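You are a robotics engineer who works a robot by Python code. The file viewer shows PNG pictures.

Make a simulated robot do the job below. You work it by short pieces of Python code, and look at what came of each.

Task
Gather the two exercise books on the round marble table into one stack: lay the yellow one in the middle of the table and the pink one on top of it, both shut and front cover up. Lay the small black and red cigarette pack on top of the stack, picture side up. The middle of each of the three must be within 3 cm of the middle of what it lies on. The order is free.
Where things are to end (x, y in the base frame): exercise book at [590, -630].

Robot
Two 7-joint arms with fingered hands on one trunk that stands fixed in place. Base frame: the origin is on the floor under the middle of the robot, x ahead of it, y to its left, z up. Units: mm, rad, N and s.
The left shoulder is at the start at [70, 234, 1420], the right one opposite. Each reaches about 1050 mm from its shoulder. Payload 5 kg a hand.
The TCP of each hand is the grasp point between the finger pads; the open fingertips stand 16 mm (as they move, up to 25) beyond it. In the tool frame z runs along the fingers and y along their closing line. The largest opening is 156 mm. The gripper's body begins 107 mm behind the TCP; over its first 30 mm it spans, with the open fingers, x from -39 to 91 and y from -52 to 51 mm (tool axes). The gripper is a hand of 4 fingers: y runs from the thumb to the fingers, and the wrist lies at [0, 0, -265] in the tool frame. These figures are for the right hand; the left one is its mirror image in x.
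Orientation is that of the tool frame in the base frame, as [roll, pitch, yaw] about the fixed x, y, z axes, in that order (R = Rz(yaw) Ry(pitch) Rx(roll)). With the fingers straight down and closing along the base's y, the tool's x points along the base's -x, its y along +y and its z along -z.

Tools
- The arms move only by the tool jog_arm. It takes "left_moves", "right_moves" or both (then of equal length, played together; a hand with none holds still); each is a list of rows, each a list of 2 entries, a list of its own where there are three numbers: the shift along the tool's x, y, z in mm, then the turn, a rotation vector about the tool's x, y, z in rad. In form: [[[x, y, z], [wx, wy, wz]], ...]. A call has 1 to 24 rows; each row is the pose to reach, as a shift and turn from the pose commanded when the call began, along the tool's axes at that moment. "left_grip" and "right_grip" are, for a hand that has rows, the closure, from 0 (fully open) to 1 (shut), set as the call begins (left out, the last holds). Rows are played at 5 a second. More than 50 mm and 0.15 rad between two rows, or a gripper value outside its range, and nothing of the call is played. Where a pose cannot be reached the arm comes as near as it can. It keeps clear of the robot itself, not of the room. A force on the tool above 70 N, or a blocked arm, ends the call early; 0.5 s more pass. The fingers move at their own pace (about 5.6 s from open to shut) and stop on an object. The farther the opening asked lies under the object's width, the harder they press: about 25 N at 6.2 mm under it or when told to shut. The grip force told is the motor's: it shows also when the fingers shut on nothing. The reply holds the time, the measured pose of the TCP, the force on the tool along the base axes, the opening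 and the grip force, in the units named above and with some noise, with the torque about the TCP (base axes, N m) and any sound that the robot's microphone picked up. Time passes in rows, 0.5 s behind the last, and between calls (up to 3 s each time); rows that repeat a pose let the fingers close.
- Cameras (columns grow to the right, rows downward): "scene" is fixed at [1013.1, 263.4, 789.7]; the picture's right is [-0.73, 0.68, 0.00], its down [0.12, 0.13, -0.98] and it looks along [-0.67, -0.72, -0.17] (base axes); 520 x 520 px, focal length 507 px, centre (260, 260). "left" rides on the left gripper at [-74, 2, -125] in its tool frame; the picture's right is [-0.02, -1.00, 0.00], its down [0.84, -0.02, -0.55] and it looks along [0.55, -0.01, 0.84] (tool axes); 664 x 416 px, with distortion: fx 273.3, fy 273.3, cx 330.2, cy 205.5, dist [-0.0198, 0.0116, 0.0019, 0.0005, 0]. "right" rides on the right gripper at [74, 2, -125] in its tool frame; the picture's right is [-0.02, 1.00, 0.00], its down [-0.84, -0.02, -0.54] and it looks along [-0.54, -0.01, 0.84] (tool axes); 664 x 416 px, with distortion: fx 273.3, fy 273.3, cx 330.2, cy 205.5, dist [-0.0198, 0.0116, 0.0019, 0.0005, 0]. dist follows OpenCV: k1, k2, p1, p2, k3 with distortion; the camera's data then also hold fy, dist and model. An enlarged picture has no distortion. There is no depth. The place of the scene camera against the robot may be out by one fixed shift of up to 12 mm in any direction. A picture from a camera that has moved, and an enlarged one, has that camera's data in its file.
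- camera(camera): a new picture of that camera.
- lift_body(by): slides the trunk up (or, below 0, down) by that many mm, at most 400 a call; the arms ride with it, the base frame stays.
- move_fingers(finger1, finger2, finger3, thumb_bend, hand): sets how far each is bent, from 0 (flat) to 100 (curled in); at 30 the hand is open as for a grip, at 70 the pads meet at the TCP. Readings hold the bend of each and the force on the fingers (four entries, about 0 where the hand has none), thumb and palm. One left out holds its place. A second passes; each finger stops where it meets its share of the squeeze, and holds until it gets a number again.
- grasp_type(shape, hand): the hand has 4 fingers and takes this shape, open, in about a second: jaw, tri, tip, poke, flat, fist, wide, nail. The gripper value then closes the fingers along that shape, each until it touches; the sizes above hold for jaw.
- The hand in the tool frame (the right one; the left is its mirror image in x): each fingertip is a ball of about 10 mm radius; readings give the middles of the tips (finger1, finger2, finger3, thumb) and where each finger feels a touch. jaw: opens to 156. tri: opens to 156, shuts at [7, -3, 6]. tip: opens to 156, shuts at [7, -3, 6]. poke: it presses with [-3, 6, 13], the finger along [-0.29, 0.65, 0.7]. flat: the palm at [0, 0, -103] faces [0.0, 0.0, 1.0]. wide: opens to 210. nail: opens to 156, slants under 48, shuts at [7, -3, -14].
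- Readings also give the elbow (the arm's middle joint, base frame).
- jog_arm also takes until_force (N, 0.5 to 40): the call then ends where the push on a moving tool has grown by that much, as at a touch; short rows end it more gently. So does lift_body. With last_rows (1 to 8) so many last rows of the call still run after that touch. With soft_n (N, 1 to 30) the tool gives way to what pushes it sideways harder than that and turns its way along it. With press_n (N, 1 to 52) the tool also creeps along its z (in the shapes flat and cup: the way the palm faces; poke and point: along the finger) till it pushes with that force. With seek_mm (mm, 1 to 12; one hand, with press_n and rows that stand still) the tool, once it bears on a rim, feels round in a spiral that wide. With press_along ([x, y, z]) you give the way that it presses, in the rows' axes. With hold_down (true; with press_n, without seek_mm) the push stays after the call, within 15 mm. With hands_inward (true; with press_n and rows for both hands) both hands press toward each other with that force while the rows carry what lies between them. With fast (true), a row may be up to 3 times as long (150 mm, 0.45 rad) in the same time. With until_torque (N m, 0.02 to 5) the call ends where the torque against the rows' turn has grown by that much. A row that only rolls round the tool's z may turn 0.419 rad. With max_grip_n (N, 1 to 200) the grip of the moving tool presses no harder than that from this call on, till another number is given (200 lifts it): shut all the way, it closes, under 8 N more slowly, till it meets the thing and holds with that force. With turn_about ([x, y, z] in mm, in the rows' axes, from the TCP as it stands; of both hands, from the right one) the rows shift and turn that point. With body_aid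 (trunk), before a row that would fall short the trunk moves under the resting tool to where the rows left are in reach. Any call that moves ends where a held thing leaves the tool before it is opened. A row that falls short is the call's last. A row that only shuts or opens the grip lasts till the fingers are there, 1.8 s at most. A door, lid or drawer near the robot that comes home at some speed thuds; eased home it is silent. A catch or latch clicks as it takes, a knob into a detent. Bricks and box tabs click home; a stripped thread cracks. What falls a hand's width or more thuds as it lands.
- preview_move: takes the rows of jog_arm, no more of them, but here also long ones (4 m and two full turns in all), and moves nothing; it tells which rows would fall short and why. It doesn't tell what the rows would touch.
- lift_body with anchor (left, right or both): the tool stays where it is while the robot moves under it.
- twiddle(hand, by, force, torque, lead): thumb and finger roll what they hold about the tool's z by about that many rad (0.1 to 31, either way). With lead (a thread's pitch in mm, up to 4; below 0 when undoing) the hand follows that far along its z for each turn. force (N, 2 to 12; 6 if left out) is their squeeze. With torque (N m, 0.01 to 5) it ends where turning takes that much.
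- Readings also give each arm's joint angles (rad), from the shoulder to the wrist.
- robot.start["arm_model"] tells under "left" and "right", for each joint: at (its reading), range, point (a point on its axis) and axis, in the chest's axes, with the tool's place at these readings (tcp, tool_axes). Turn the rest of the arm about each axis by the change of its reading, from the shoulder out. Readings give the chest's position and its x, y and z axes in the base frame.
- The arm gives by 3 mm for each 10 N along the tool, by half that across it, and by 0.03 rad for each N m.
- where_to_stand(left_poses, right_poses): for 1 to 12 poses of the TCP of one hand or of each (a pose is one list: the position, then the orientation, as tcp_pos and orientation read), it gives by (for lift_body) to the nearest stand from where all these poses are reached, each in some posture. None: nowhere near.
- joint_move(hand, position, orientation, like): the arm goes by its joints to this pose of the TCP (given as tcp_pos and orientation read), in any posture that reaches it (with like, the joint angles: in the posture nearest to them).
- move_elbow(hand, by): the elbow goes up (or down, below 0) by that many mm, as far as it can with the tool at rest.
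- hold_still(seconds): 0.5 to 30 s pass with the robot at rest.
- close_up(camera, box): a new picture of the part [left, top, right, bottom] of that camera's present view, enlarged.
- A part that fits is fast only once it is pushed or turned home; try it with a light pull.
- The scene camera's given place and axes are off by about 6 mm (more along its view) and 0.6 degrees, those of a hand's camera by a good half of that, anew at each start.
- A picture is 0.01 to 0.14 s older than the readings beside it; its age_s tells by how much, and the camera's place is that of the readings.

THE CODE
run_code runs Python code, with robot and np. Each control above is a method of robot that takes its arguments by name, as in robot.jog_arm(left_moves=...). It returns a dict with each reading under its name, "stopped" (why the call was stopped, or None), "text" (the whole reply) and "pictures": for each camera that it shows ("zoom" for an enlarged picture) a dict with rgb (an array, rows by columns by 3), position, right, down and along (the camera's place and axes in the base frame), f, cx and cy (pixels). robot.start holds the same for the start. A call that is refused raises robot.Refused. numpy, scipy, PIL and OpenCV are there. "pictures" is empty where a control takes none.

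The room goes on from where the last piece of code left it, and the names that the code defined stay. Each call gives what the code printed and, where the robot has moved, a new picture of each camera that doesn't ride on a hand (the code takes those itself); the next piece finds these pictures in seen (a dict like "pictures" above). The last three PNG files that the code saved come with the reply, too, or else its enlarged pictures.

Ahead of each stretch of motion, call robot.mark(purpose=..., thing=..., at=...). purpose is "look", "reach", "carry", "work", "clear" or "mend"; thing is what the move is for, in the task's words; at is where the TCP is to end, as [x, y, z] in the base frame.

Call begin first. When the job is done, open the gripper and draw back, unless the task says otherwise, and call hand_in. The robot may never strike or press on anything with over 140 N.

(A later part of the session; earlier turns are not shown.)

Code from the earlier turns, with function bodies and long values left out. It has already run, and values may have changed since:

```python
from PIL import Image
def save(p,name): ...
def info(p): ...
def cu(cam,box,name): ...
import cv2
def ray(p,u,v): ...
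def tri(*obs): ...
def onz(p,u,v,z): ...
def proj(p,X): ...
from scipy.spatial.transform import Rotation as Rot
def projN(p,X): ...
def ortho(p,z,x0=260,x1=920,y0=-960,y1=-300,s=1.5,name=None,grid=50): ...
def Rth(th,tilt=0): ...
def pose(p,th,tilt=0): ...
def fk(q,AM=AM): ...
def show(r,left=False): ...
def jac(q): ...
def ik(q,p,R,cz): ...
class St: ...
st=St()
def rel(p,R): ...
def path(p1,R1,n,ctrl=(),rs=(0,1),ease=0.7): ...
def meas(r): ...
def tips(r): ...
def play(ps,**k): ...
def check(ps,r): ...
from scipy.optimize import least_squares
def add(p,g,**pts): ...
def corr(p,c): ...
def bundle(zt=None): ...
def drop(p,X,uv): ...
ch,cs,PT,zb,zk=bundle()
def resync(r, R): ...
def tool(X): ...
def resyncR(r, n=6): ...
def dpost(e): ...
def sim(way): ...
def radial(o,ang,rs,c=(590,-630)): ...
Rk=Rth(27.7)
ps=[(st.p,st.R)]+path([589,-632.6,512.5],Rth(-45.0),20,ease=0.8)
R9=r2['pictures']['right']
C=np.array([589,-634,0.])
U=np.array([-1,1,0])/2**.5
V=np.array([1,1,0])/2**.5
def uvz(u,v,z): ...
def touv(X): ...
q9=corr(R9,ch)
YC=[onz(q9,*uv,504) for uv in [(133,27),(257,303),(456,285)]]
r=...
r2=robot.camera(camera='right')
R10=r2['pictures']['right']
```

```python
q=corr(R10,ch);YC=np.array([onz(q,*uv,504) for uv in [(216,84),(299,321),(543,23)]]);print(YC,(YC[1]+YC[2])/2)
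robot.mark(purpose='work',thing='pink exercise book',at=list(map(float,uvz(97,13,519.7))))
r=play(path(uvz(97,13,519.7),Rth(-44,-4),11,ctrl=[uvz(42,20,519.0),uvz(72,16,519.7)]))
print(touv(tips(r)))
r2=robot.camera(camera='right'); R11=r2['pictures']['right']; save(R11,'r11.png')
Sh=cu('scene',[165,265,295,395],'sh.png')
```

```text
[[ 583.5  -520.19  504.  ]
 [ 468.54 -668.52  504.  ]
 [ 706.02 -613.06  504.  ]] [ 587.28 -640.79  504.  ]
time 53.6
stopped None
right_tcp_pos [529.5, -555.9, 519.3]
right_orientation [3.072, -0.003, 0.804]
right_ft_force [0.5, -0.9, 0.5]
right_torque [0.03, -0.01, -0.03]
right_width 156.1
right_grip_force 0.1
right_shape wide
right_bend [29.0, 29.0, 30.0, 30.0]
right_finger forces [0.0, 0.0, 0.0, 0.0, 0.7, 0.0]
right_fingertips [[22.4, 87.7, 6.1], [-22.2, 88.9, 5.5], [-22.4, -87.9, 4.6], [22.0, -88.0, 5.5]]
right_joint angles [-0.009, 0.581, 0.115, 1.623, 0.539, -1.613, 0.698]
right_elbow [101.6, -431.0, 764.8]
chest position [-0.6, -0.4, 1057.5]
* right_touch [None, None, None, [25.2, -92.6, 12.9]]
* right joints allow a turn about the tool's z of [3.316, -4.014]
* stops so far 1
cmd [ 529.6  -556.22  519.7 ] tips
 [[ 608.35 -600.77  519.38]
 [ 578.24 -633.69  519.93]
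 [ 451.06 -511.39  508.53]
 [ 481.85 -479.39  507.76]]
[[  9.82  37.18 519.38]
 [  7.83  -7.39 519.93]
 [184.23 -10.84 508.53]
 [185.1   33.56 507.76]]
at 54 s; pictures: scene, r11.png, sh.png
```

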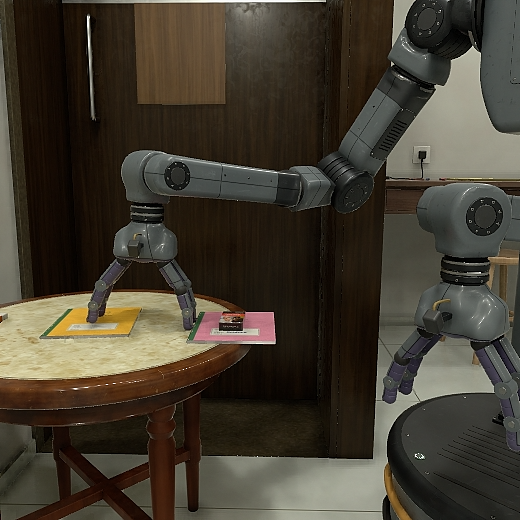

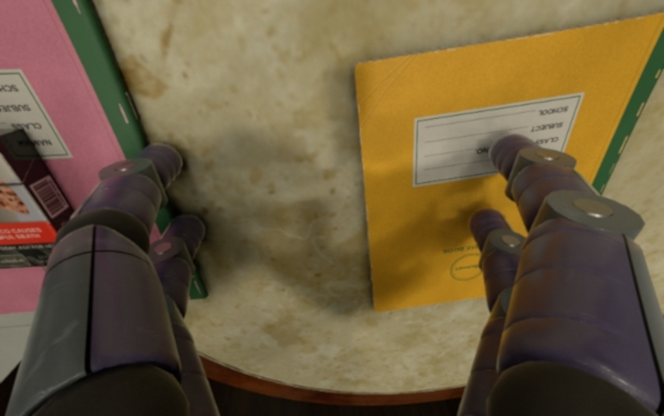

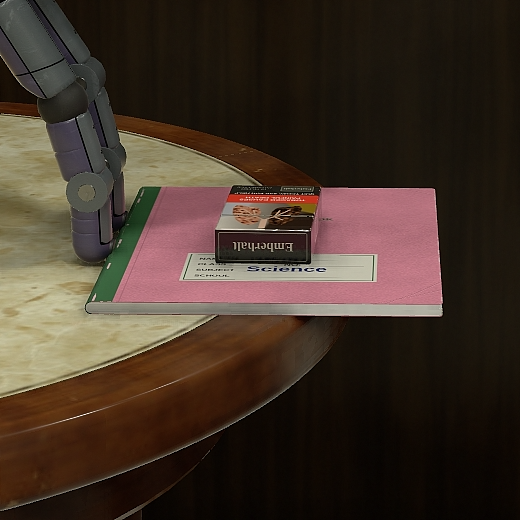

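```python
P0=np.array([452.3,-468.8,zb])
def fitpink(obs,x0=(0,0,0)):
    def f(x):
        Rz=Rot.from_rotvec([0,0,x[2]]).as_matrix()
        return np.concatenate([proj(p,P0+[x[0],x[1],0]+Rz@(PT[k]-P0))-uv for p,k,uv in obs])
    s=least_squares(f,x0);c=P0+[s.x[0],s.x[1],0];print(c,touv(c),45+np.degrees(s.x[2]),s.fun);return c,45+np.degrees(s.x[2])
qs=corr(Sh,cs);qh=corr(R11,ch)
o1=[(qs,'P1',(442,304)),(qs,'P4',(435,188)),(qs,'P3',(161,187)),(qs,'P2',(112,302)),(qs,'Pa',(378,255)),(qs,'Pb',(188,253)),(qs,'Pc',(179,281)),(qs,'Pd',(377,282))]
o2=[(qh,'Pc',(22,69)),(qh,'Pb',(72,157))]
fitpink(o1);fitpink(o2);PC,PA=fitpink(o1+o2*3)
Vb=np.array([np.cos(np.radians(PA)),np.sin(np.radians(PA)),0]);Ub=np.array([-Vb[1],Vb[0],0])
for off in (40,44,47):
    print(off,[round(float(np.linalg.norm((PC+(off-22)*Ub+s*101*Vb-C)[:2])),1) for s in (1,-1)])
G=PC+44*Ub;G[2]=535
ps=path(G,Rth(PA-180),16,ctrl=[st.p+[0,0,45]-6*U,st.p+[0,0,45],G+[0,0,25]],rs=(0.12,1),ease=0.5)
q=np.array(st.r['right_joint angles']);T=np.array(st.r['right_fingertips'])
for p,R in ps:
    q,e=ik(q,p,R,1057.7);t=p+T@R.T;print(p,'post',round(dpost(e)),'q6 %.2f'%q[5],'tipz %.0f'%(t[:,2].min()-10),'dist pack',np.linalg.norm((t-PC)[:,:2],axis=1).min().round())
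check(ps,st.r)
```

```text
[ 411.39 -436.63  504.73] [265.15  13.97 504.73] 45.94440397854381 [ 0.75  0.66  0.21  0.54 -0.07 -1.   -0.16 -0.28 -0.88 -0.69 -0.13  0.52
 -0.03 -0.37  0.27  0.23]
[ 409.3  -433.6   504.73] [268.77  14.64 504.73] 45.6393365605809 [ 0.02  1.16 -0.08 -1.62]
[ 411.31 -435.03  504.73] [266.34  15.04 504.73] 46.22468309596508 [ 4.58  1.24  1.63  0.93  1.01 -0.26  3.16  0.82  1.87 -0.1   2.37  1.39
  3.    0.57  3.6   0.86  3.32 -0.92  3.57 -3.25  3.32 -0.92  3.57 -3.25
  3.32 -0.92  3.57 -3.25]
40 [308.9, 295.1]
44 [312.6, 298.9]
47 [315.4, 301.8]
[ 530.13 -556.75  525.98] post 169 q6 -1.63 tipz 504 dist pack 84.0
[ 530.37 -556.98  533.01] post 169 q6 -1.64 tipz 511 dist pack 85.0
[ 529.64 -556.24  540.02] post 173 q6 -1.67 tipz 519 dist pack 83.0
[ 527.08 -553.65  546.38] post 177 q6 -1.70 tipz 525 dist pack 77.0
[ 521.75 -548.26  551.64] post 181 q6 -1.73 tipz 531 dist pack 68.0
[ 512.88 -539.3   555.52] post 185 q6 -1.76 tipz 536 dist pack 57.0
[ 500.13 -526.42  557.92] post 189 q6 -1.79 tipz 538 dist pack 45.0
[ 483.77 -509.9   558.86] post 193 q6 -1.83 tipz 540 dist pack 38.0
[ 464.71 -490.64  558.43] post 198 q6 -1.85 tipz 540 dist pack 44.0
[ 444.43 -470.16  556.79] post 203 q6 -1.87 tipz 539 dist pack 59.0
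[ 424.76 -450.29  554.15] post 211 q6 -1.88 tipz 537 dist pack 77.0
[ 407.51 -432.85  550.71] post 223 q6 -1.88 tipz 534 dist pack 89.0
[ 394.08 -419.29  546.76] post 236 q6 -1.88 tipz 531 dist pack 82.0
[ 385.21 -410.32  542.57] post 249 q6 -1.87 tipz 527 dist pack 83.0
[ 380.7  -405.77  538.52] post 260 q6 -1.86 tipz 523 dist pack 87.0
[ 379.54 -404.59  535.  ] post 268 q6 -1.86 tipz 519 dist pack 90.0
elbow [-330, -331, -326, -320, -314, -308, -301, -295, -288, -280, -270, -260, -249, -238, -227, -217] [   2.21 -219.71  711.55] [-0.28 -0.07  0.29  2.15  0.02 -1.86  2.04]
every row is in reach
right fingertips at the last pose, as now bent (base frame): [[335.0, -484.0, 529.0], [302.0, -454.0, 529.0], [424.0, -326.0, 530.0], [456.0, -356.0, 529.0]]
at 54 s; pictures: scene
```

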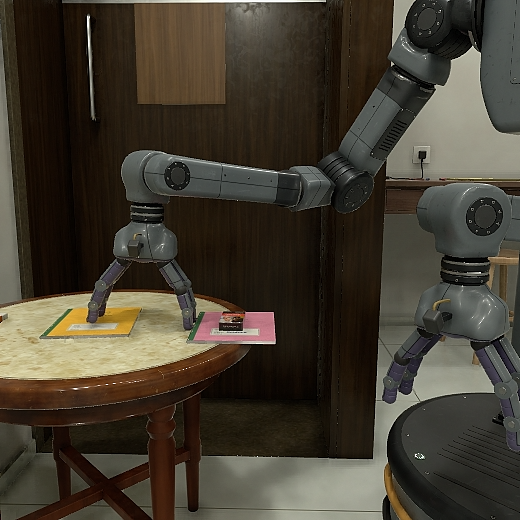

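```python
robot.mark(purpose='work',thing='pink exercise book',at=list(map(float,uvz(103.5,15,519.7))))
r=play(path(uvz(103.5,15,519.8),Rth(-47,-4),3))
print(touv(tips(r)))
r2=robot.camera(camera='right'); R12=r2['pictures']['right']; save(R12,'r12.png')
Sh=cu('scene',[165,265,295,395],'sh.png')
```

```text
time 54.6
stopped None
right_tcp_pos [526.8, -551.3, 518.5]
right_orientation [3.075, 0.002, 0.753]
right_ft_force [0.4, -0.4, 0.9]
right_torque [0.01, 0.03, -0.01]
right_width 157.2
right_grip_force 0.1
right_shape wide
right_bend [29.0, 29.0, 30.0, 30.0]
right_finger forces [0.1, 0.0, 0.4, 0.0, 0.0, 0.1]
right_fingertips [[22.4, 87.7, 6.1], [-22.2, 88.9, 5.5], [-21.5, -87.9, 5.6], [22.0, -88.0, 5.5]]
right_joint angles [-0.014, 0.567, 0.119, 1.641, 0.518, -1.632, 0.752]
right_elbow [97.0, -426.3, 763.5]
chest position [-0.3, -0.5, 1057.5]
* right_touch [None, None, [-26.2, -94.3, 13.6], None]
* right joints allow a turn about the tool's z of [3.142, -4.189]
* stops so far 1
cmd [ 526.42 -550.21  519.8 ] tips
 [[ 603.26 -600.13  518.2 ]
 [ 571.51 -631.47  518.97]
 [ 451.38 -502.3   507.11]
 [ 483.04 -472.47  507.11]]
[[ 13.87  34.04 518.2 ]
 [ 14.16 -10.58 518.97]
 [190.44  -4.19 507.11]
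 [189.14  39.29 507.11]]
at 55 s; pictures: scene, r12.png, sh.png
```

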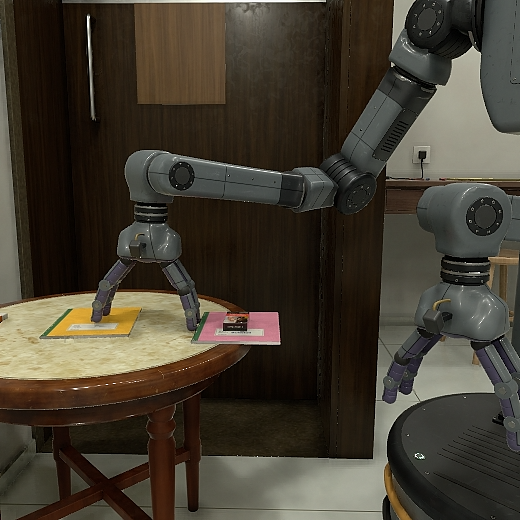

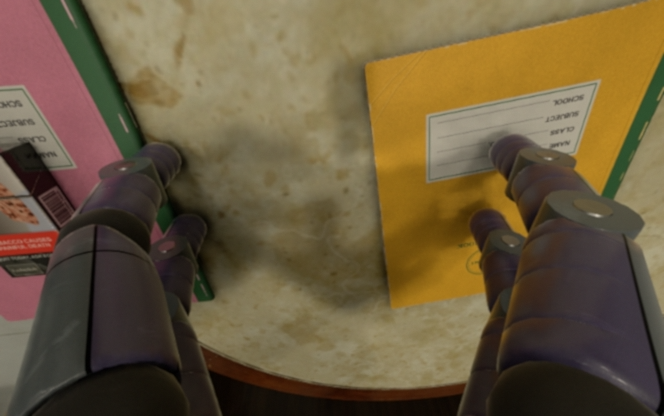

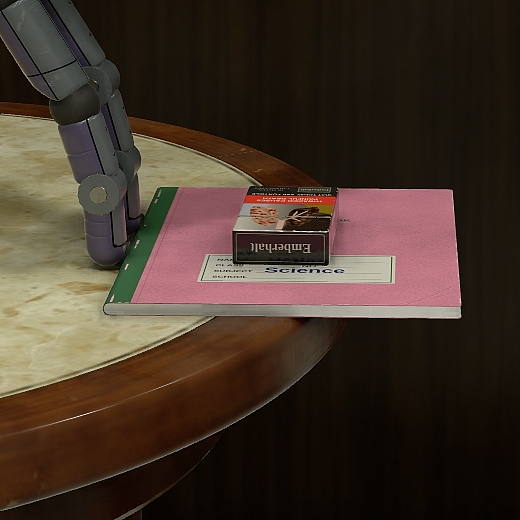

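```python
qs=corr(Sh,cs);qh=corr(R12,ch)
o1=[(qs,'P1',(461,307)),(qs,'P4',(453,190)),(qs,'P3',(179,187)),(qs,'P2',(130,303)),(qs,'Pa',(395,257)),(qs,'Pb',(205,254)),(qs,'Pc',(197,282)),(qs,'Pd',(395,285))]
o2=[(qh,'Pc',(24,85)),(qh,'Pb',(77,168))]
a,PA=fitpink(o1);b,_=fitpink(o2);PC=(a+b)/2
Vb=np.array([np.cos(np.radians(PA)),np.sin(np.radians(PA)),0]);Ub=np.array([-Vb[1],Vb[0],0])
G=PC+44*Ub;G[2]=520
robot.mark(purpose='reach',thing='pink exercise book',at=[float(G[0]),float(G[1]),502])
ps=path(G,Rth(PA-180),16,ctrl=[st.p+[0,0,48]-26*U,st.p+[0,0,40],G+[0,0,35]],rs=(0.1,0.95),ease=0.5)
r=play(ps,right_grip=0.06)
print(touv(tips(r)))
r2=robot.camera(camera='right'); R13=r2['pictures']['right']; save(R13,'r13.png')
Sh=cu('scene',[175,255,305,385],'sh.png')
```

```text
[ 406.81 -429.13  504.73] [273.69  16.03 504.73] 45.4498402605702 [ 0.04 -0.    0.39  0.18 -0.41 -0.02 -0.61  0.11  0.17 -0.83  0.53  0.88
 -0.4   0.1   0.34 -0.75]
[ 405.44 -428.8   504.73] [274.89  15.3  504.73] 45.95522931271092 [ 0.08  1.03 -0.14 -1.44]
time 58.0
stopped None
right_tcp_pos [375.1, -400.1, 520.4]
right_orientation [3.14, 0.0, -0.782]
right_ft_force [0.1, 0.9, -0.7]
right_torque [-0.04, 0.01, 0.01]
right_width 196.9
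right_grip_force 0.1
right_shape wide
right_bend [14.0, 14.0, 13.0, 3.0]
right_finger forces [0.1, 0.1, 0.1, 0.0, 0.0, 0.0]
right_fingertips [[21.3, 108.4, -7.2], [-22.3, 107.9, -7.5], [-22.4, -107.7, -6.5], [22.3, -107.8, -8.2]]
right_joint angles [-0.302, -0.087, 0.284, 2.129, 0.003, -1.817, 2.056]
right_elbow [-4.7, -210.4, 713.3]
chest position [-0.4, -0.4, 1058.0]
* right joints allow a turn about the tool's z of [0.349, -6.109]
* stops so far 1
cmd [ 374.77 -398.1   520.  ] tips
 [[ 313.83 -492.01  527.77]
 [ 283.25 -460.93  528.07]
 [ 435.11 -307.89  526.73]
 [ 466.9  -339.32  528.43]]
[[294.97 -94.17 527.77]
 [338.58 -93.82 528.07]
 [339.41 121.78 526.73]
 [294.71 122.03 528.43]]
at 58 s; pictures: scene, r13.png, sh.png
```

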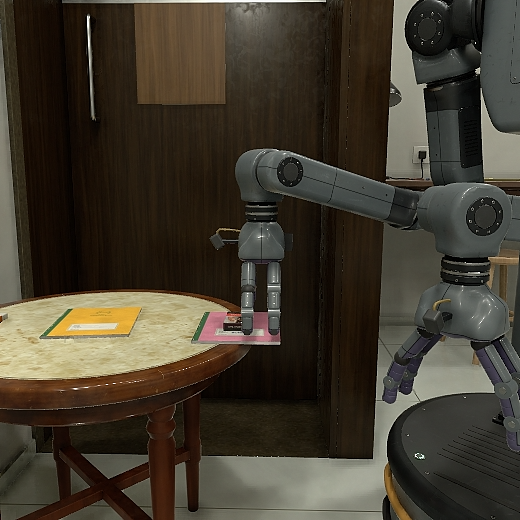

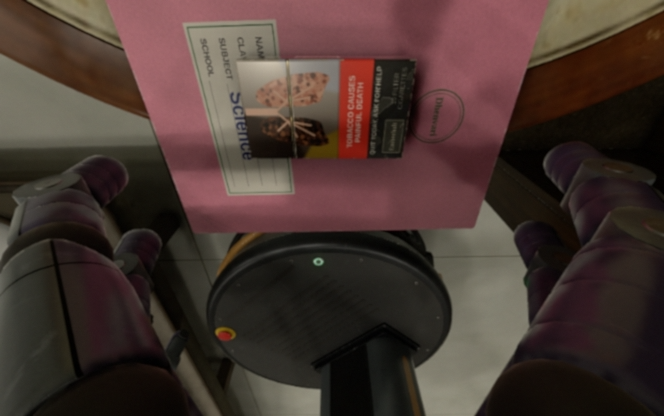

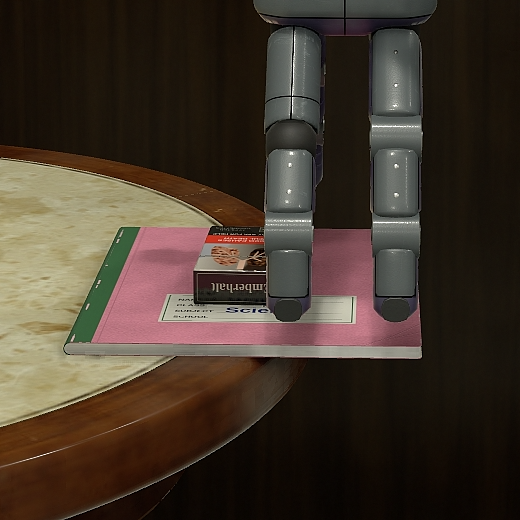

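```python
p,R=meas(st.r);q=corr(R13,ch)
for uv in [(192,233),(474,227),(108,0),(150,117),(549,0),(510,118)]:
    X=onz(q,*uv,504);print(uv,tool(X),touv(X))
for uv in [(146,116),(516,124)]:
    X=onz(q,*uv,488);print('rim',tool(X),np.linalg.norm((X-C)[:2]))
for uv in [(237,61),(416,60),(402,157),(255,158)]:
    X=onz(q,*uv,520.5);print('pack',tool(X))
print(fitpink([(q,'P1',(192,233)),(q,'P4',(474,227)),(q,'Pc',(182,22)),(q,'Pb',(276,19)),(q,'Pd',(228,196)),(q,'Pa',(295,194))]))
im=ortho(q,504,260,520,-560,-280,3,grid=0)
for t in tips(st.r): cv2.circle(im,(int((t[0]-260)*3),int((-280-t[1])*3)),30,(0,255,0),1)
cv2.circle(im,(int((589-260)*3),int((-280+634)*3)),900,(255,255,0),1)
Image.fromarray(im).save('o.png')
```

```text
(192, 233) [-34.45 -94.5   16.25] [351.42 108.5  504.  ]
(474, 227) [-33.44  91.14  16.55] [349.77 -77.14 504.  ]
(108, 0) [ 89.96 -92.66  16.25] [226.99 107.09 504.  ]
(150, 117) [ 41.7  -93.62  16.25] [275.26 107.88 504.  ]
(549, 0) [85.46 91.27 16.55] [230.87 -76.87 504.  ]
(510, 118) [36.88 91.37 16.55] [279.46 -77.13 504.  ]
rim [  38.34 -106.36   32.23] 303.637292708531
rim [ 28.82 106.23  32.57] 301.83405949049535
pack [ 67.24 -38.26  -0.16]
pack [65.84 34.77 -0.04]
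pack [23.46 34.   -0.05]
pack [ 24.58 -38.13  -0.16]
[ 405.99 -429.22  504.73] [274.21  15.4  504.73] 45.28685699334548 [ 1.9   0.23 -1.48  1.16  1.2  -0.12 -1.84 -0.69  0.38 -0.39  0.2  -0.54]
(array([ 405.99, -429.22,  504.73]), np.float64(45.28685699334548))
at 58 s; pictures: o.png
```

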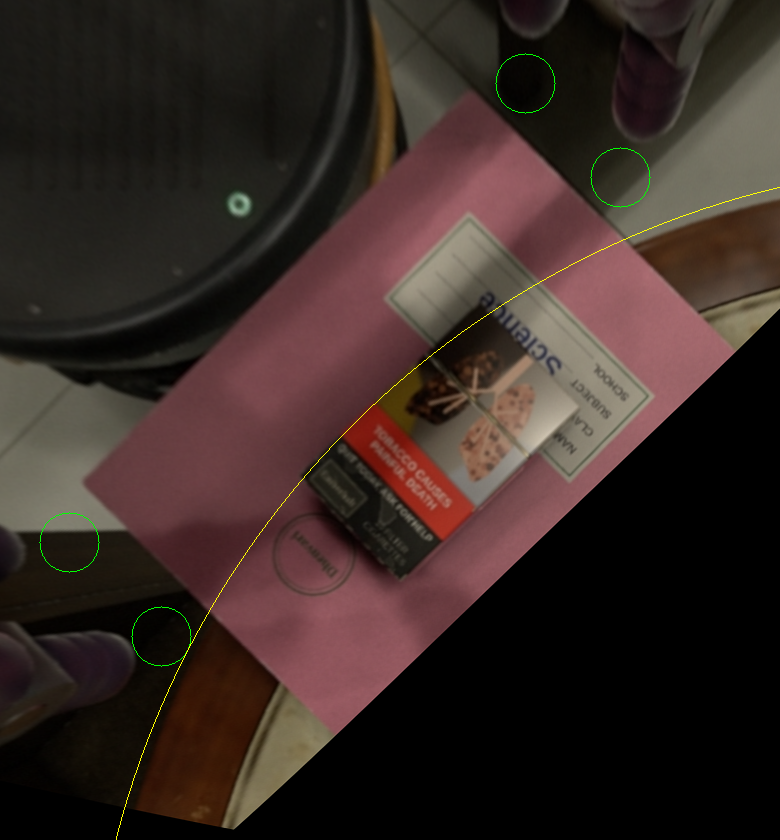

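```python
r=play(path(uvz(320,15.3,499.6),Rth(45.35-180),6),right_grip=0.10)
print(touv(tips(r)))
r2=robot.camera(camera='right'); R14=r2['pictures']['right']; save(R14,'r14.png')
Sh=cu('scene',[205,290,290,375],'sh.png')
```

```text
time 59.4
stopped None
right_tcp_pos [374.3, -398.3, 502.2]
right_orientation [3.139, 0.002, -0.781]
right_ft_force [-0.6, -0.1, 0.1]
right_torque [0.01, 0.03, -0.02]
right_width 187.2
right_grip_force 0.0
right_shape wide
right_bend [17.0, 17.0, 17.0, 11.0]
right_finger forces [0.0, 0.0, 0.0, 0.0, 0.0, 0.0]
right_fingertips [[22.5, 103.8, -4.3], [-22.4, 104.5, -4.0], [-21.9, -104.0, -4.5], [21.9, -105.6, -3.9]]
right_joint angles [-0.314, -0.094, 0.283, 2.098, -0.002, -1.772, 2.053]
right_elbow [-8.1, -211.9, 715.9]
chest position [-0.5, -0.5, 1058.0]
* right joints allow a turn about the tool's z of [0.175, -6.283]
* stops so far 1
cmd [ 373.54 -396.91  499.6 ] tips
 [[ 317.22 -487.86  506.72]
 [ 284.84 -456.75  506.52]
 [ 431.98 -309.02  506.47]
 [ 464.21 -338.72  505.78]]
[[295.52 -88.84 506.72]
 [340.41 -89.74 506.52]
 [340.83 118.76 506.47]
 [297.04 120.55 505.78]]
at 59 s; pictures: scene, r14.png, sh.png
```

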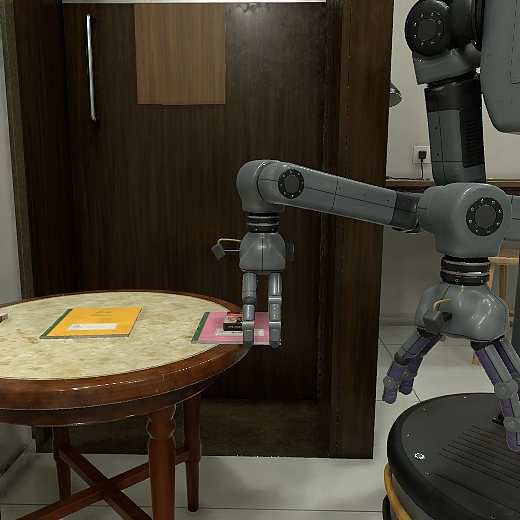

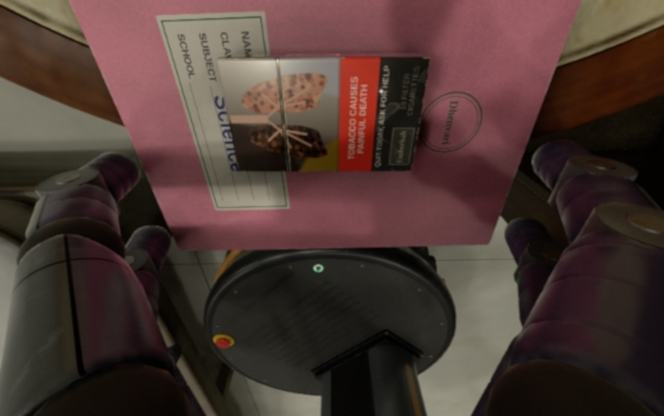

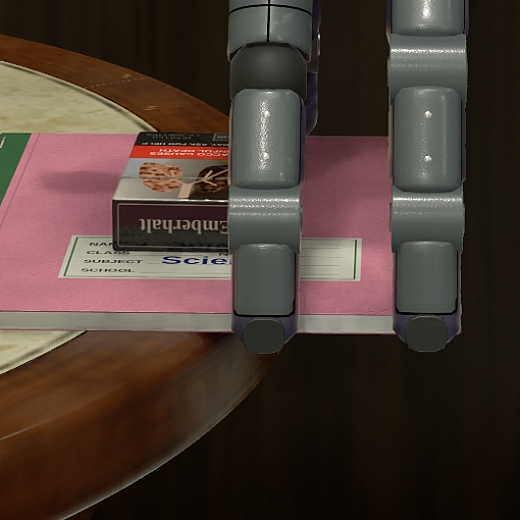

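```python
r2=robot.camera(camera='right');print(R13['position'],R14['position'],r2['pictures']['right']['position'])
r=play(path(uvz(321.3,15.8,496.3),Rth(45.35-180),2))
print(touv(tips(r)))
z=r['right_tcp_pos'][2]
if 496.5<z<500.2 and max(r['right_finger forces'])<2:
    r=play([(st.p,st.R)]*3,right_grip=0.19,max_grip_n=8)
    print(touv(tips(r)))
r2=robot.camera(camera='right'); R15=r2['pictures']['right']; save(R15,'r15.png')
Sh=cu('scene',[185,280,295,390],'sh.png')
```

```text
[ 426.5 -453.4  644.7] [ 424.6 -451.2  626.9] [ 424.6 -451.2  626.9]
time 60.1
stopped None
right_tcp_pos [373.4, -397.0, 497.8]
right_orientation [3.139, 0.002, -0.781]
right_ft_force [0.2, -0.3, -0.2]
right_torque [-0.04, 0.0, 0.04]
right_width 187.2
right_grip_force 0.0
right_shape wide
right_bend [17.0, 17.0, 17.0, 11.0]
right_finger forces [0.0, 0.0, 0.1, 0.0, 0.1, 0.0]
right_fingertips [[22.5, 103.8, -4.3], [-22.4, 104.5, -4.0], [-21.9, -104.0, -4.5], [21.9, -105.6, -3.9]]
right_joint angles [-0.319, -0.098, 0.281, 2.093, -0.003, -1.761, 2.053]
right_elbow [-8.9, -209.8, 713.8]
chest position [-0.6, -0.4, 1058.0]
* right joints allow a turn about the tool's z of [0.175, -6.283]
* stops so far 1
cmd [ 372.98 -395.63  496.3 ] tips
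 [[ 316.32 -486.56  502.32]
 [ 283.94 -455.45  502.12]
 [ 431.08 -307.72  502.07]
 [ 463.31 -337.42  501.38]]
[[297.07 -88.56 502.32]
 [341.97 -89.45 502.12]
 [342.39 119.05 502.07]
 [298.59 120.84 501.38]]
time 61.5
stopped None
right_tcp_pos [372.6, -395.9, 498.4]
right_orientation [3.138, 0.002, -0.781]
right_ft_force [-0.6, 0.0, 1.9]
right_torque [-0.04, 0.06, -0.04]
right_width 183.7
right_grip_force 8.2
right_shape wide
right_bend [21.0, 21.0, 21.0, 13.0]
right_finger forces [6.8, 6.8, 5.9, 0.0, 7.0, 0.1]
right_fingertips [[22.4, 99.3, -1.3], [-21.5, 99.2, -1.3], [-22.0, -99.8, -1.7], [21.5, -99.1, -2.4]]
right_joint angles [-0.318, -0.098, 0.279, 2.093, -0.007, -1.763, 2.054]
right_elbow [-8.9, -209.8, 713.8]
chest position [-0.6, -0.3, 1058.0]
* left_mean force [0.0, -0.11, 0.01]
* right_mean force [-0.31, -0.3, 0.76]
* right_touch [[22.2, 91.3, -3.8], [-22.7, 91.3, -4.6], [-21.8, -92.5, -4.8], [21.8, -92.9, -3.6]]
* right joints allow a turn about the tool's z of [0.175, -6.283]
* stops so far 1
cmd [ 372.98 -395.63  496.3 ] tips
 [[ 318.61 -482.19  500.01]
 [ 287.5  -451.22  500.1 ]
 [ 427.24 -309.53  499.79]
 [ 457.64 -340.65  500.4 ]]
[[298.54 -83.85 500.01]
 [342.44 -83.94 500.1 ]
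 [343.82 115.05 499.79]
 [300.31 114.55 500.4 ]]
at 62 s; pictures: scene, r15.png, sh.png
```

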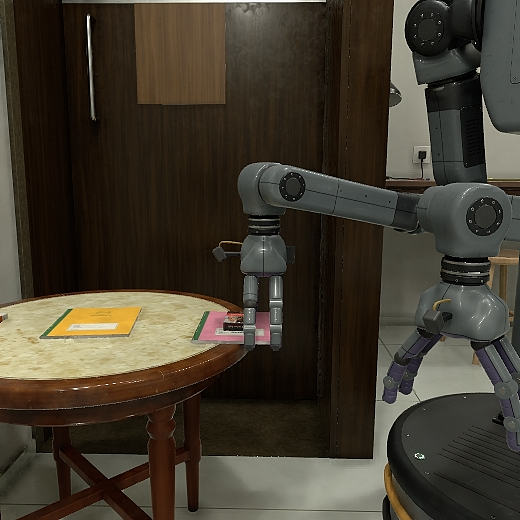

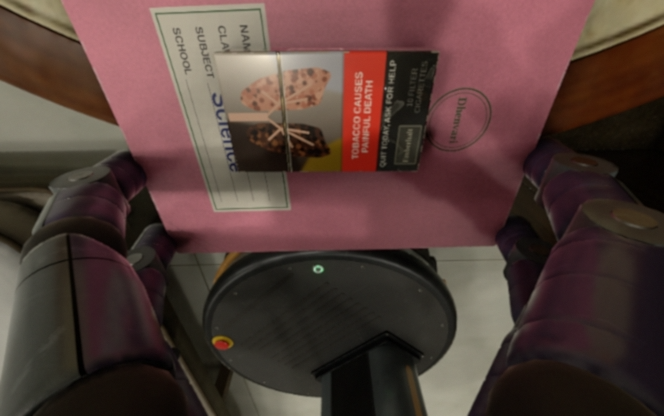

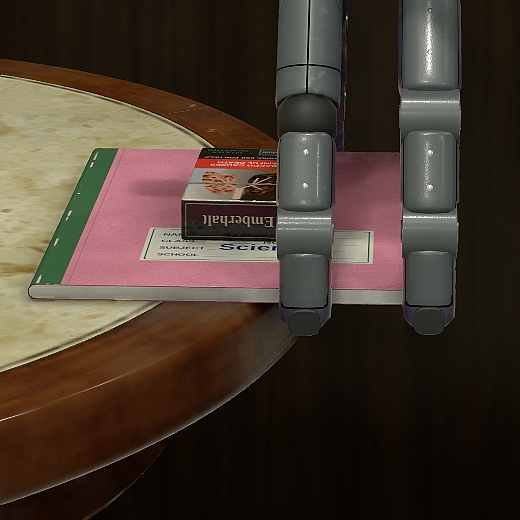

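```python
tgt=np.array([548.9,-612.6,510.0])
robot.mark(purpose='carry',thing='pink exercise book',at=[548.9,-612.6,505.5])
ps=path(tgt,Rth(-127.8),18,ctrl=[st.p+[0,0,30],st.p+[0,0,34]-25*U,tgt+[0,0,22]],rs=(0.2,0.95),ease=0.7)
r=play(ps)
print(touv(tips(r)))
r2=robot.camera(camera='right'); R16=r2['pictures']['right']; save(R16,'r16.png')
Sh=cu('scene',[30,255,160,385],'sh.png')
```

```text
time 63.1
stopped stopped in row 7 (right hand): the held thing left the tool; the commanded pose is now the measured one
right_tcp_pos [393.9, -420.6, 516.9]
right_orientation [-3.14, 0.002, -0.764]
right_ft_force [-0.1, 0.1, -0.8]
right_torque [0.01, 0.0, -0.01]
right_width 164.7
right_grip_force 0.0
right_shape wide
right_bend [25.0, 26.0, 26.0, 25.0]
right_finger forces [0.0, 0.0, 0.1, 0.0, 0.0, 0.1]
right_fingertips [[22.0, 94.1, 3.3], [-21.8, 94.0, 2.9], [-22.4, -93.5, 2.8], [21.9, -94.4, 2.8]]
right_joint angles [-0.241, -0.038, 0.314, 2.065, 0.044, -1.826, 2.032]
right_elbow [16.3, -227.5, 710.1]
chest position [-0.3, -0.8, 1058.0]
* right joints allow a turn about the tool's z of [0.524, -5.934]
* stops so far 1
* stopped in row 7 (right hand) the held thing left the tool; the commanded pose is now the measured one
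cmd [ 393.9 -420.6  516.9] tips
 [[ 344.68 -503.76  513.41]
 [ 313.13 -473.39  513.89]
 [ 442.41 -337.58  514.29]
 [ 475.02 -367.58  514.21]]
[[264.85 -80.66 513.41]
 [308.64 -81.5  513.89]
 [313.25 105.94 514.29]
 [268.98 107.79 514.21]]
at 63 s; pictures: scene, r16.png, sh.png
```

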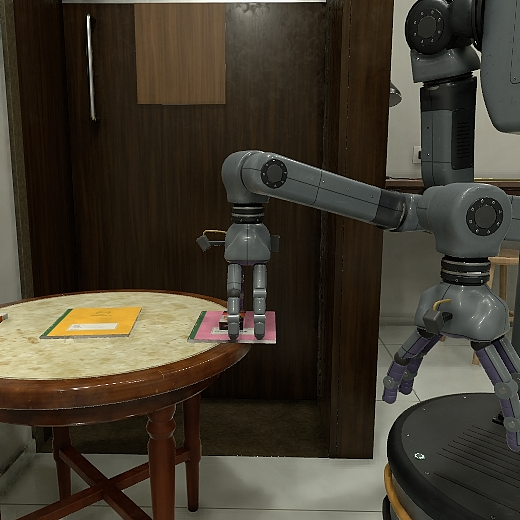

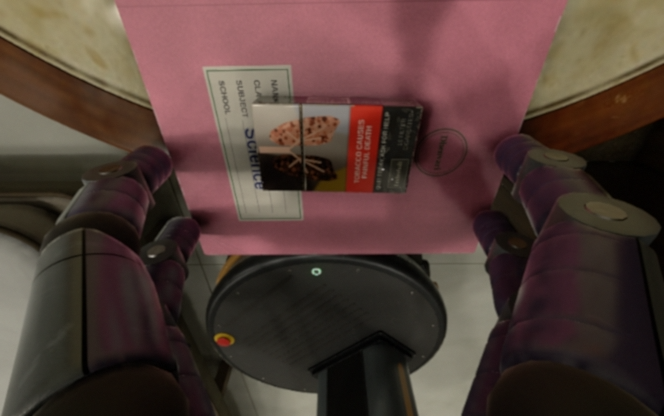

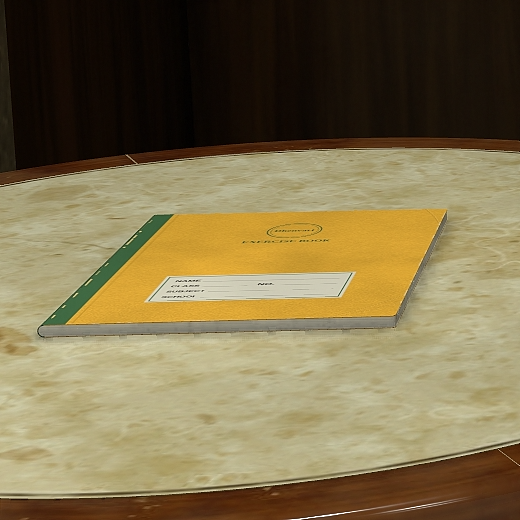

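```python
q=corr(R16,ch)
PC,PA=fitpink([(q,'P1',(202,255)),(q,'P4',(475,252)),(q,'Pc',(202,66)),(q,'Pb',(291,65)),(q,'Pd',(237,221)),(q,'Pa',(304,221))])
K=np.array([onz(q,*uv,520.3) for uv in [(252,104),(422,106),(407,191),(264,190)]]);print('pack',K.mean(0),touv(K.mean(0)))
print('yellow',touv(np.array([586.5,-641,504])))
st.p,st.R=resyncR(st.r)
Sh=cu('scene',[175,270,295,390],'sh.png')
TP=np.array([0,94,3.]);TM=np.array([0,-94,3.])
Yc=np.array([586.5,-641,0]);sd_=np.array([np.cos(np.radians(-37.8)),np.sin(np.radians(-37.8)),0])
R1_=Rth(-37.8,4);tgt=Yc+93*sd_+[0,0,510.5]-R1_@TP
ps=path(tgt,R1_,17,ctrl=[st.p+[0,0,40],st.p+[0,0,30]-60*U,tgt+[0,0,45]],rs=(0.1,0.92),ease=0.55)
T=np.array(st.r['right_fingertips'])
for p,R in ps:
    t=p+T@R.T;print(touv(p),'tipz %.0f'%(t[:,2].min()-10),'dist pack',np.linalg.norm((t-PC)[:,:2],axis=1).min().round())
check(ps,st.r)
```

```text
[ 408.78 -440.16  504.73] [264.5    9.63 504.73] 45.512269795794374 [ 3.34 -1.84 -4.33 -0.33  1.59  0.95 -2.26  0.01  2.68 -1.07 -0.72 -2.15]
pack [ 412.05 -441.69  520.3 ] [261.11  10.86 520.3 ]
yellow [ -3.18  -6.72 504.  ]
resync [ 394.06 -421.01  519.01] [-3.1402, 0.0024, -0.7643] 0.5753324651762132
[288.07  12.76 523.83] tipz 510 dist pack 90.0
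[286.31  12.73 529.33] tipz 516 dist pack 90.0
[282.11  12.62 534.86] tipz 521 dist pack 89.0
[274.26  12.35 539.92] tipz 526 dist pack 90.0
[261.68  11.8  544.21] tipz 529 dist pack 95.0
[243.6   10.88 547.59] tipz 532 dist pack 85.0
[219.84   9.52 550.01] tipz 534 dist pack 69.0
[190.96   7.71 551.47] tipz 535 dist pack 51.0
[158.3    5.51 551.96] tipz 535 dist pack 40.0
[123.89   3.07 551.41] tipz 534 dist pack 52.0
[ 90.18   0.57 549.72] tipz 531 dist pack 79.0
[ 59.67  -1.77 546.81] tipz 528 dist pack 109.0
[ 34.49  -3.76 542.67] tipz 523 dist pack 137.0
[ 15.95  -5.25 537.44] tipz 518 dist pack 154.0
[  4.33  -6.21 531.5 ] tipz 512 dist pack 164.0
[ -1.26  -6.67 525.44] tipz 506 dist pack 170.0
[ -2.62  -6.79 520.05] tipz 500 dist pack 171.0
elbow [-213, -214, -223, -234, -245, -257, -269, -278, -285, -288, -286, -279, -268, -256, -245, -238, -234] [ 219.01 -452.72  825.43] [ 0.45  0.68 -0.08  1.02  0.67 -1.6   0.38]
every row is in reach
right fingertips at the last pose, as now bent (base frame): [[673.0, -681.0, 511.0], [646.0, -715.0, 511.0], [499.0, -601.0, 524.0], [525.0, -566.0, 524.0]]
at 63 s; pictures: scene, sh.png
```

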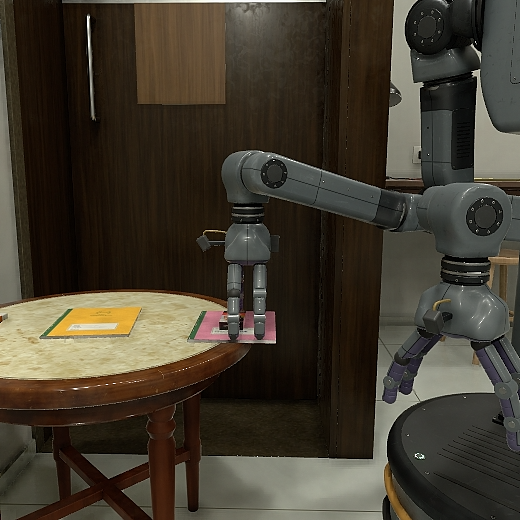

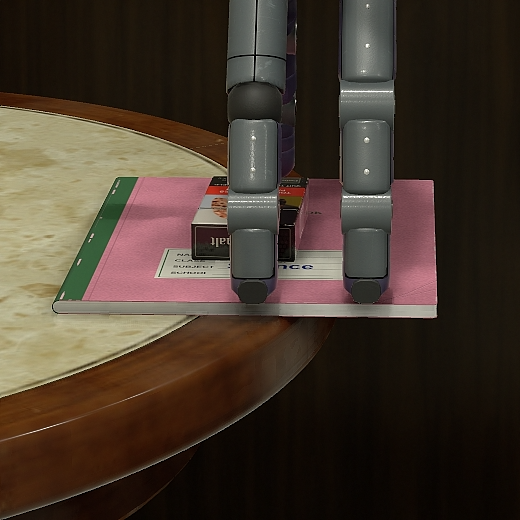

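```python
robot.mark(purpose='mend',thing='yellow exercise book',at=list(map(float,tgt)))
r=play(ps)
print(touv(tips(r)))
r2=robot.camera(camera='right'); R17=r2['pictures']['right']; save(R17,'r17.png')
Sp=cu('scene',[165,265,295,395],'sp.png')
Sh=cu('scene',[25,255,155,385],'sh.png')
```

```text
Traceback (most recent call last):
  File "code47", line 3, in <module>
    r=play(ps)
  File "code11", line 30, in play
    r=robot.jog_arm(right_moves=[rel(*a) for a in ps],**k)
Refused: row 9 steps farther than a row can; nothing moved
at 63 s; pictures: scene
```

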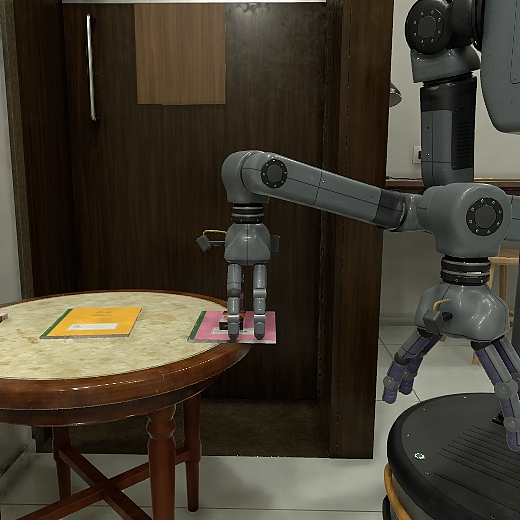

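```python
ps=path(tgt,R1_,19,ctrl=[st.p+[0,0,40],st.p+[0,0,30]-60*U,tgt+[0,0,45]],rs=(0.1,0.92),ease=0.55)
r=play(ps)
print(touv(tips(r)))
r2=robot.camera(camera='right'); R17=r2['pictures']['right']; save(R17,'r17.png')
Sp=cu('scene',[165,265,295,395],'sp.png')
Sh=cu('scene',[25,255,155,385],'sh.png')
```

```text
time 67.3
stopped None
right_tcp_pos [586.7, -641.3, 519.6]
right_orientation [-3.072, -0.004, 0.907]
right_ft_force [-0.2, -0.7, -1.0]
right_torque [-0.02, 0.0, 0.0]
right_width 169.0
right_grip_force 0.0
right_shape wide
right_bend [24.0, 24.0, 25.0, 22.0]
right_finger forces [0.0, 0.1, 0.0, 0.1, 0.1, 0.0]
right_fingertips [[22.4, 95.5, 1.9], [-21.7, 94.6, 2.2], [-22.1, -93.4, 2.6], [22.3, -95.4, 2.3]]
right_joint angles [0.45, 0.668, -0.059, 1.025, 0.651, -1.607, 0.377]
right_elbow [223.3, -449.4, 823.1]
chest position [-0.5, -0.6, 1058.3]
* right joints allow a turn about the tool's z of [2.967, -3.491]
* stops so far 1
cmd [ 586.06 -640.66  520.05] tips
 [[ 675.46 -682.24  511.15]
 [ 647.56 -716.41  510.74]
 [ 499.54 -601.2   523.41]
 [ 525.34 -565.02  524.03]]
[[-95.25  27.02 511.15]
 [-99.69 -16.86 510.74]
 [ 86.45 -40.06 523.41]
 [ 93.79   3.77 524.03]]
at 67 s; pictures: scene, r17.png, sp.png, sh.png
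```

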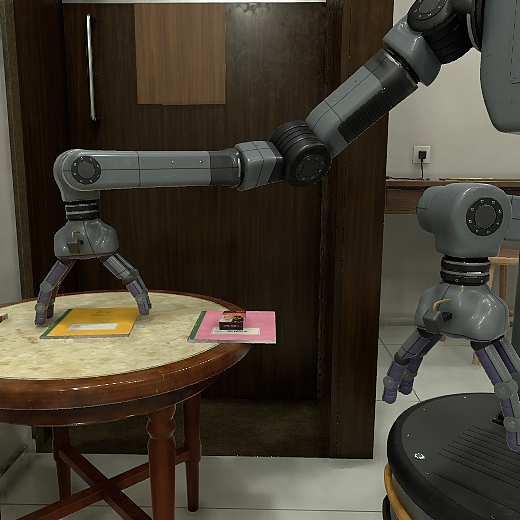

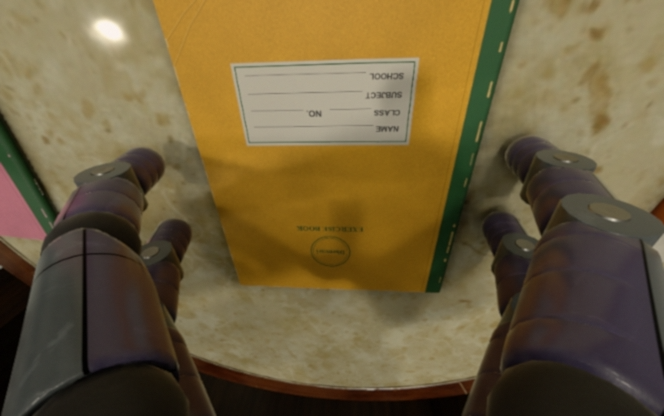

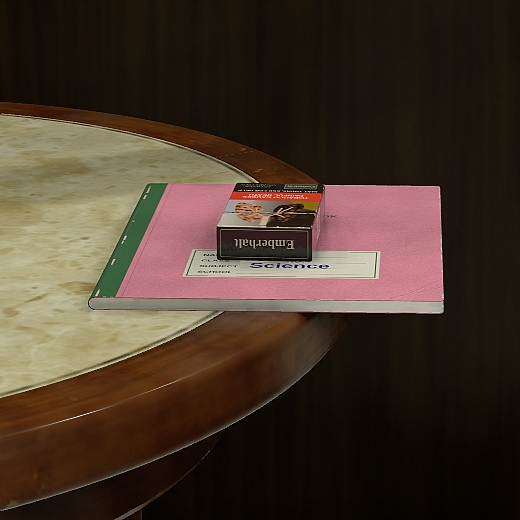

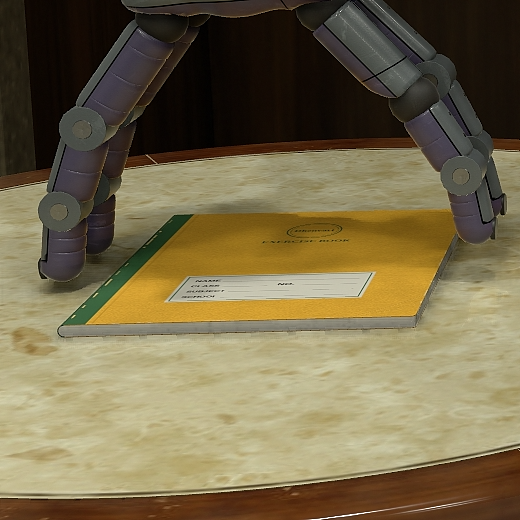

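```python
qs=corr(Sp,cs)
PC2,PA2=fitpink([(qs,'P1',(443,302)),(qs,'P4',(440,186)),(qs,'P3',(168,183)),(qs,'P2',(115,298)),(qs,'Pa',(381,251)),(qs,'Pb',(192,249)),(qs,'Pc',(182,277)),(qs,'Pd',(379,279))])
R1_=Rth(-44.7,4);tgt=uvz(24.5,7,508.2)-R1_@TP
robot.mark(purpose='mend',thing='yellow exercise book',at=list(map(float,tgt)))
ps=path(tgt,R1_,15,rs=(0.15,0.9),ease=0.7)
for i,(p,R) in enumerate(ps): p[2]=tgt[2]+(1.0 if i==0 else 0)
r=play(ps)
print(touv(tips(r)))
r2=robot.camera(camera='right'); R18=r2['pictures']['right']; save(R18,'r18.png')
Sh=cu('scene',[95,220,285,410],'sh.png')
def orthouv(p,z,u0,u1,v0,v1,s=2.5,name='o.png'):
    Ug,Vg=np.meshgrid(np.arange(u0,u1,1/s),np.arange(v0,v1,1/s));P_=C+Ug[...,None]*U+Vg[...,None]*V+[0,0,z]
    a,b=projN(p,P_);im=cv2.remap(p['rgb'],a.astype(np.float32),b.astype(np.float32),cv2.INTER_CUBIC);ov=im.copy()
    for g in range(-500,500,25):
        cv2.line(ov,(int((g-u0)*s),0),(int((g-u0)*s),3000),(0,255,255),1);cv2.putText(im,str(g),(int((g-u0)*s)+2,12),0,0.4,(255,255,255),1)
        cv2.line(ov,(0,int((g-v0)*s)),(3000,int((g-v0)*s)),(0,255,255),1);cv2.putText(im,str(g),(2,int((g-v0)*s)-2),0,0.4,(255,255,255),1)
    Image.fromarray(cv2.addWeighted(im,.78,ov,.22,0)).save(name)
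orthouv(corr(R18,ch),504,0,350,-125,150)
```

```text
[ 406.67 -439.17  504.73] [266.69   8.84 504.73] 45.192512492515554 [ 0.51 -0.47  0.51  0.44 -0.28 -0.06 -0.22 -0.79 -0.89  0.4  -0.01  0.87
  0.16 -0.36  0.2   0.04]
time 70.7
stopped None
right_tcp_pos [510.0, -545.9, 517.8]
right_orientation [-3.079, 0.001, 0.794]
right_ft_force [0.1, -0.7, 2.7]
right_torque [-0.16, -0.14, -0.02]
right_width 169.9
right_grip_force 0.0
right_shape wide
right_bend [25.0, 24.0, 25.0, 21.0]
right_finger forces [0.2, 1.9, 0.0, 0.0, 0.0, 0.0]
right_fingertips [[22.4, 95.5, 1.9], [-21.7, 94.6, 2.2], [-22.1, -93.4, 2.6], [22.3, -95.4, 2.3]]
right_joint angles [0.023, 0.581, 0.129, 1.588, 0.614, -1.726, 0.684]
right_elbow [110.2, -431.2, 764.9]
chest position [-0.8, -0.4, 1058.1]
* right_touch [None, [-22.1, 90.9, 8.6], None, None]
* right joints allow a turn about the tool's z of [3.142, -4.014]
* stops so far 1
cmd [ 510.12 -545.92  517.75] tips
 [[ 593.59 -596.66  509.91]
 [ 562.02 -627.47  509.71]
 [ 427.92 -496.2   521.07]
 [ 457.63 -463.15  521.45]]
[[ 23.16  29.64 509.91]
 [ 23.7  -14.46 509.71]
 [211.34 -16.46 521.07]
 [213.7   27.92 521.45]]
at 71 s; pictures: scene, r18.png, sh.png, o.png
```

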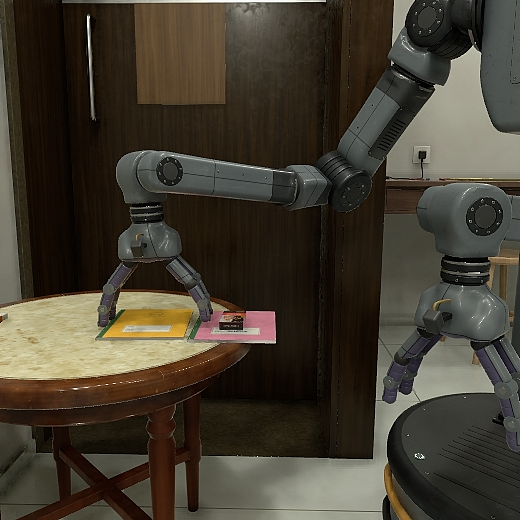

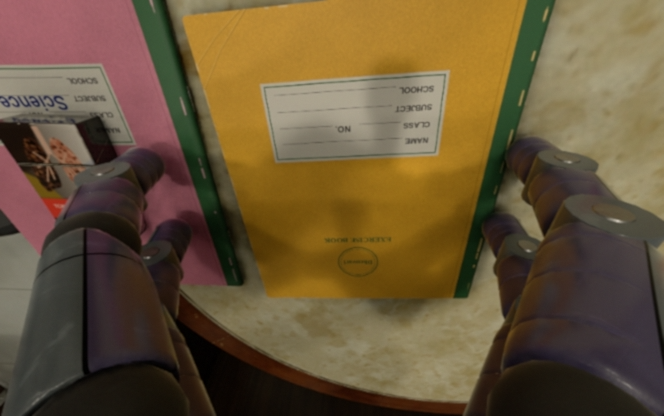

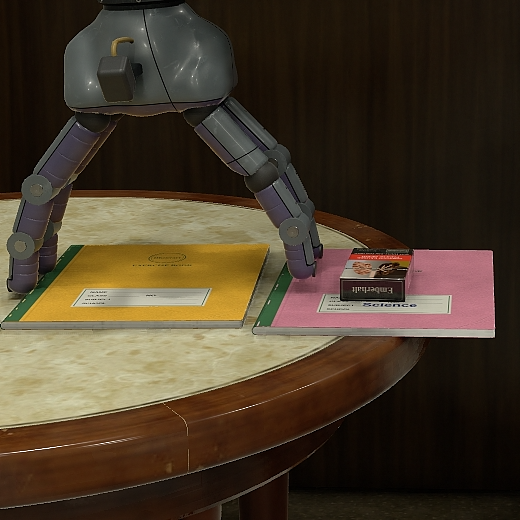

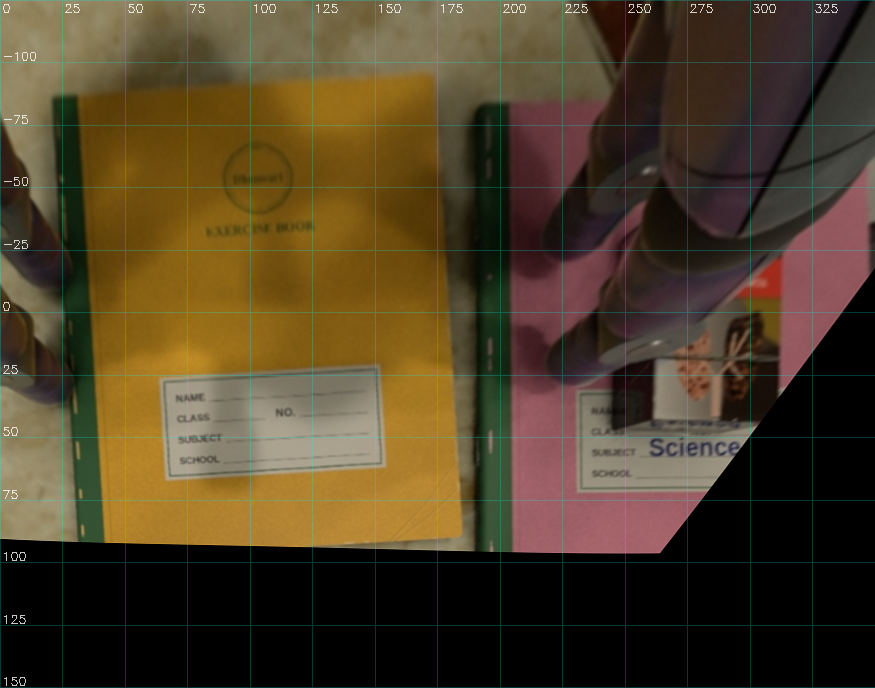

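```python
R1_=Rth(-45.5,4);tgt=uvz(39.5,8.5,508.2)-R1_@TP
robot.mark(purpose='mend',thing='yellow exercise book',at=list(map(float,tgt)))
r=play(path(tgt,R1_,4))
print(touv(tips(r)))
r2=robot.camera(camera='right'); R18=r2['pictures']['right']; save(R18,'r18.png')
Sh=cu('scene',[165,265,295,395],'sh.png')
orthouv(corr(R18,ch),504,0,350,-125,150)
```

```text
time 72.0
stopped None
right_tcp_pos [502.3, -533.5, 517.7]
right_orientation [-3.081, 0.004, 0.777]
right_ft_force [0.3, -1.0, 1.0]
right_torque [-0.11, -0.04, 0.01]
right_width 170.4
right_grip_force 0.0
right_shape wide
right_bend [25.0, 25.0, 25.0, 21.0]
right_finger forces [0.1, 1.6, 0.0, 0.1, 0.1, 0.0]
right_fingertips [[22.4, 95.5, 1.9], [-22.1, 93.9, 2.4], [-22.1, -93.4, 2.6], [22.3, -95.4, 2.3]]
right_joint angles [-0.012, 0.562, 0.138, 1.637, 0.6, -1.737, 0.719]
right_elbow [98.6, -424.8, 765.7]
chest position [-0.7, -0.4, 1058.1]
* right_touch [None, [-22.2, 89.9, 9.3], None, None]
* right joints allow a turn about the tool's z of [3.142, -4.014]
* stops so far 1
cmd [ 501.5  -533.33  517.75] tips
 [[ 585.01 -585.7   509.93]
 [ 552.13 -615.74  509.71]
 [ 421.07 -482.4   520.85]
 [ 451.35 -449.86  521.09]]
[[ 36.98  31.33 509.93]
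 [ 38.98 -13.16 509.71]
 [225.94 -11.54 520.85]
 [227.54  32.87 521.09]]
at 72 s; pictures: scene, r18.png, sh.png, o.png
```

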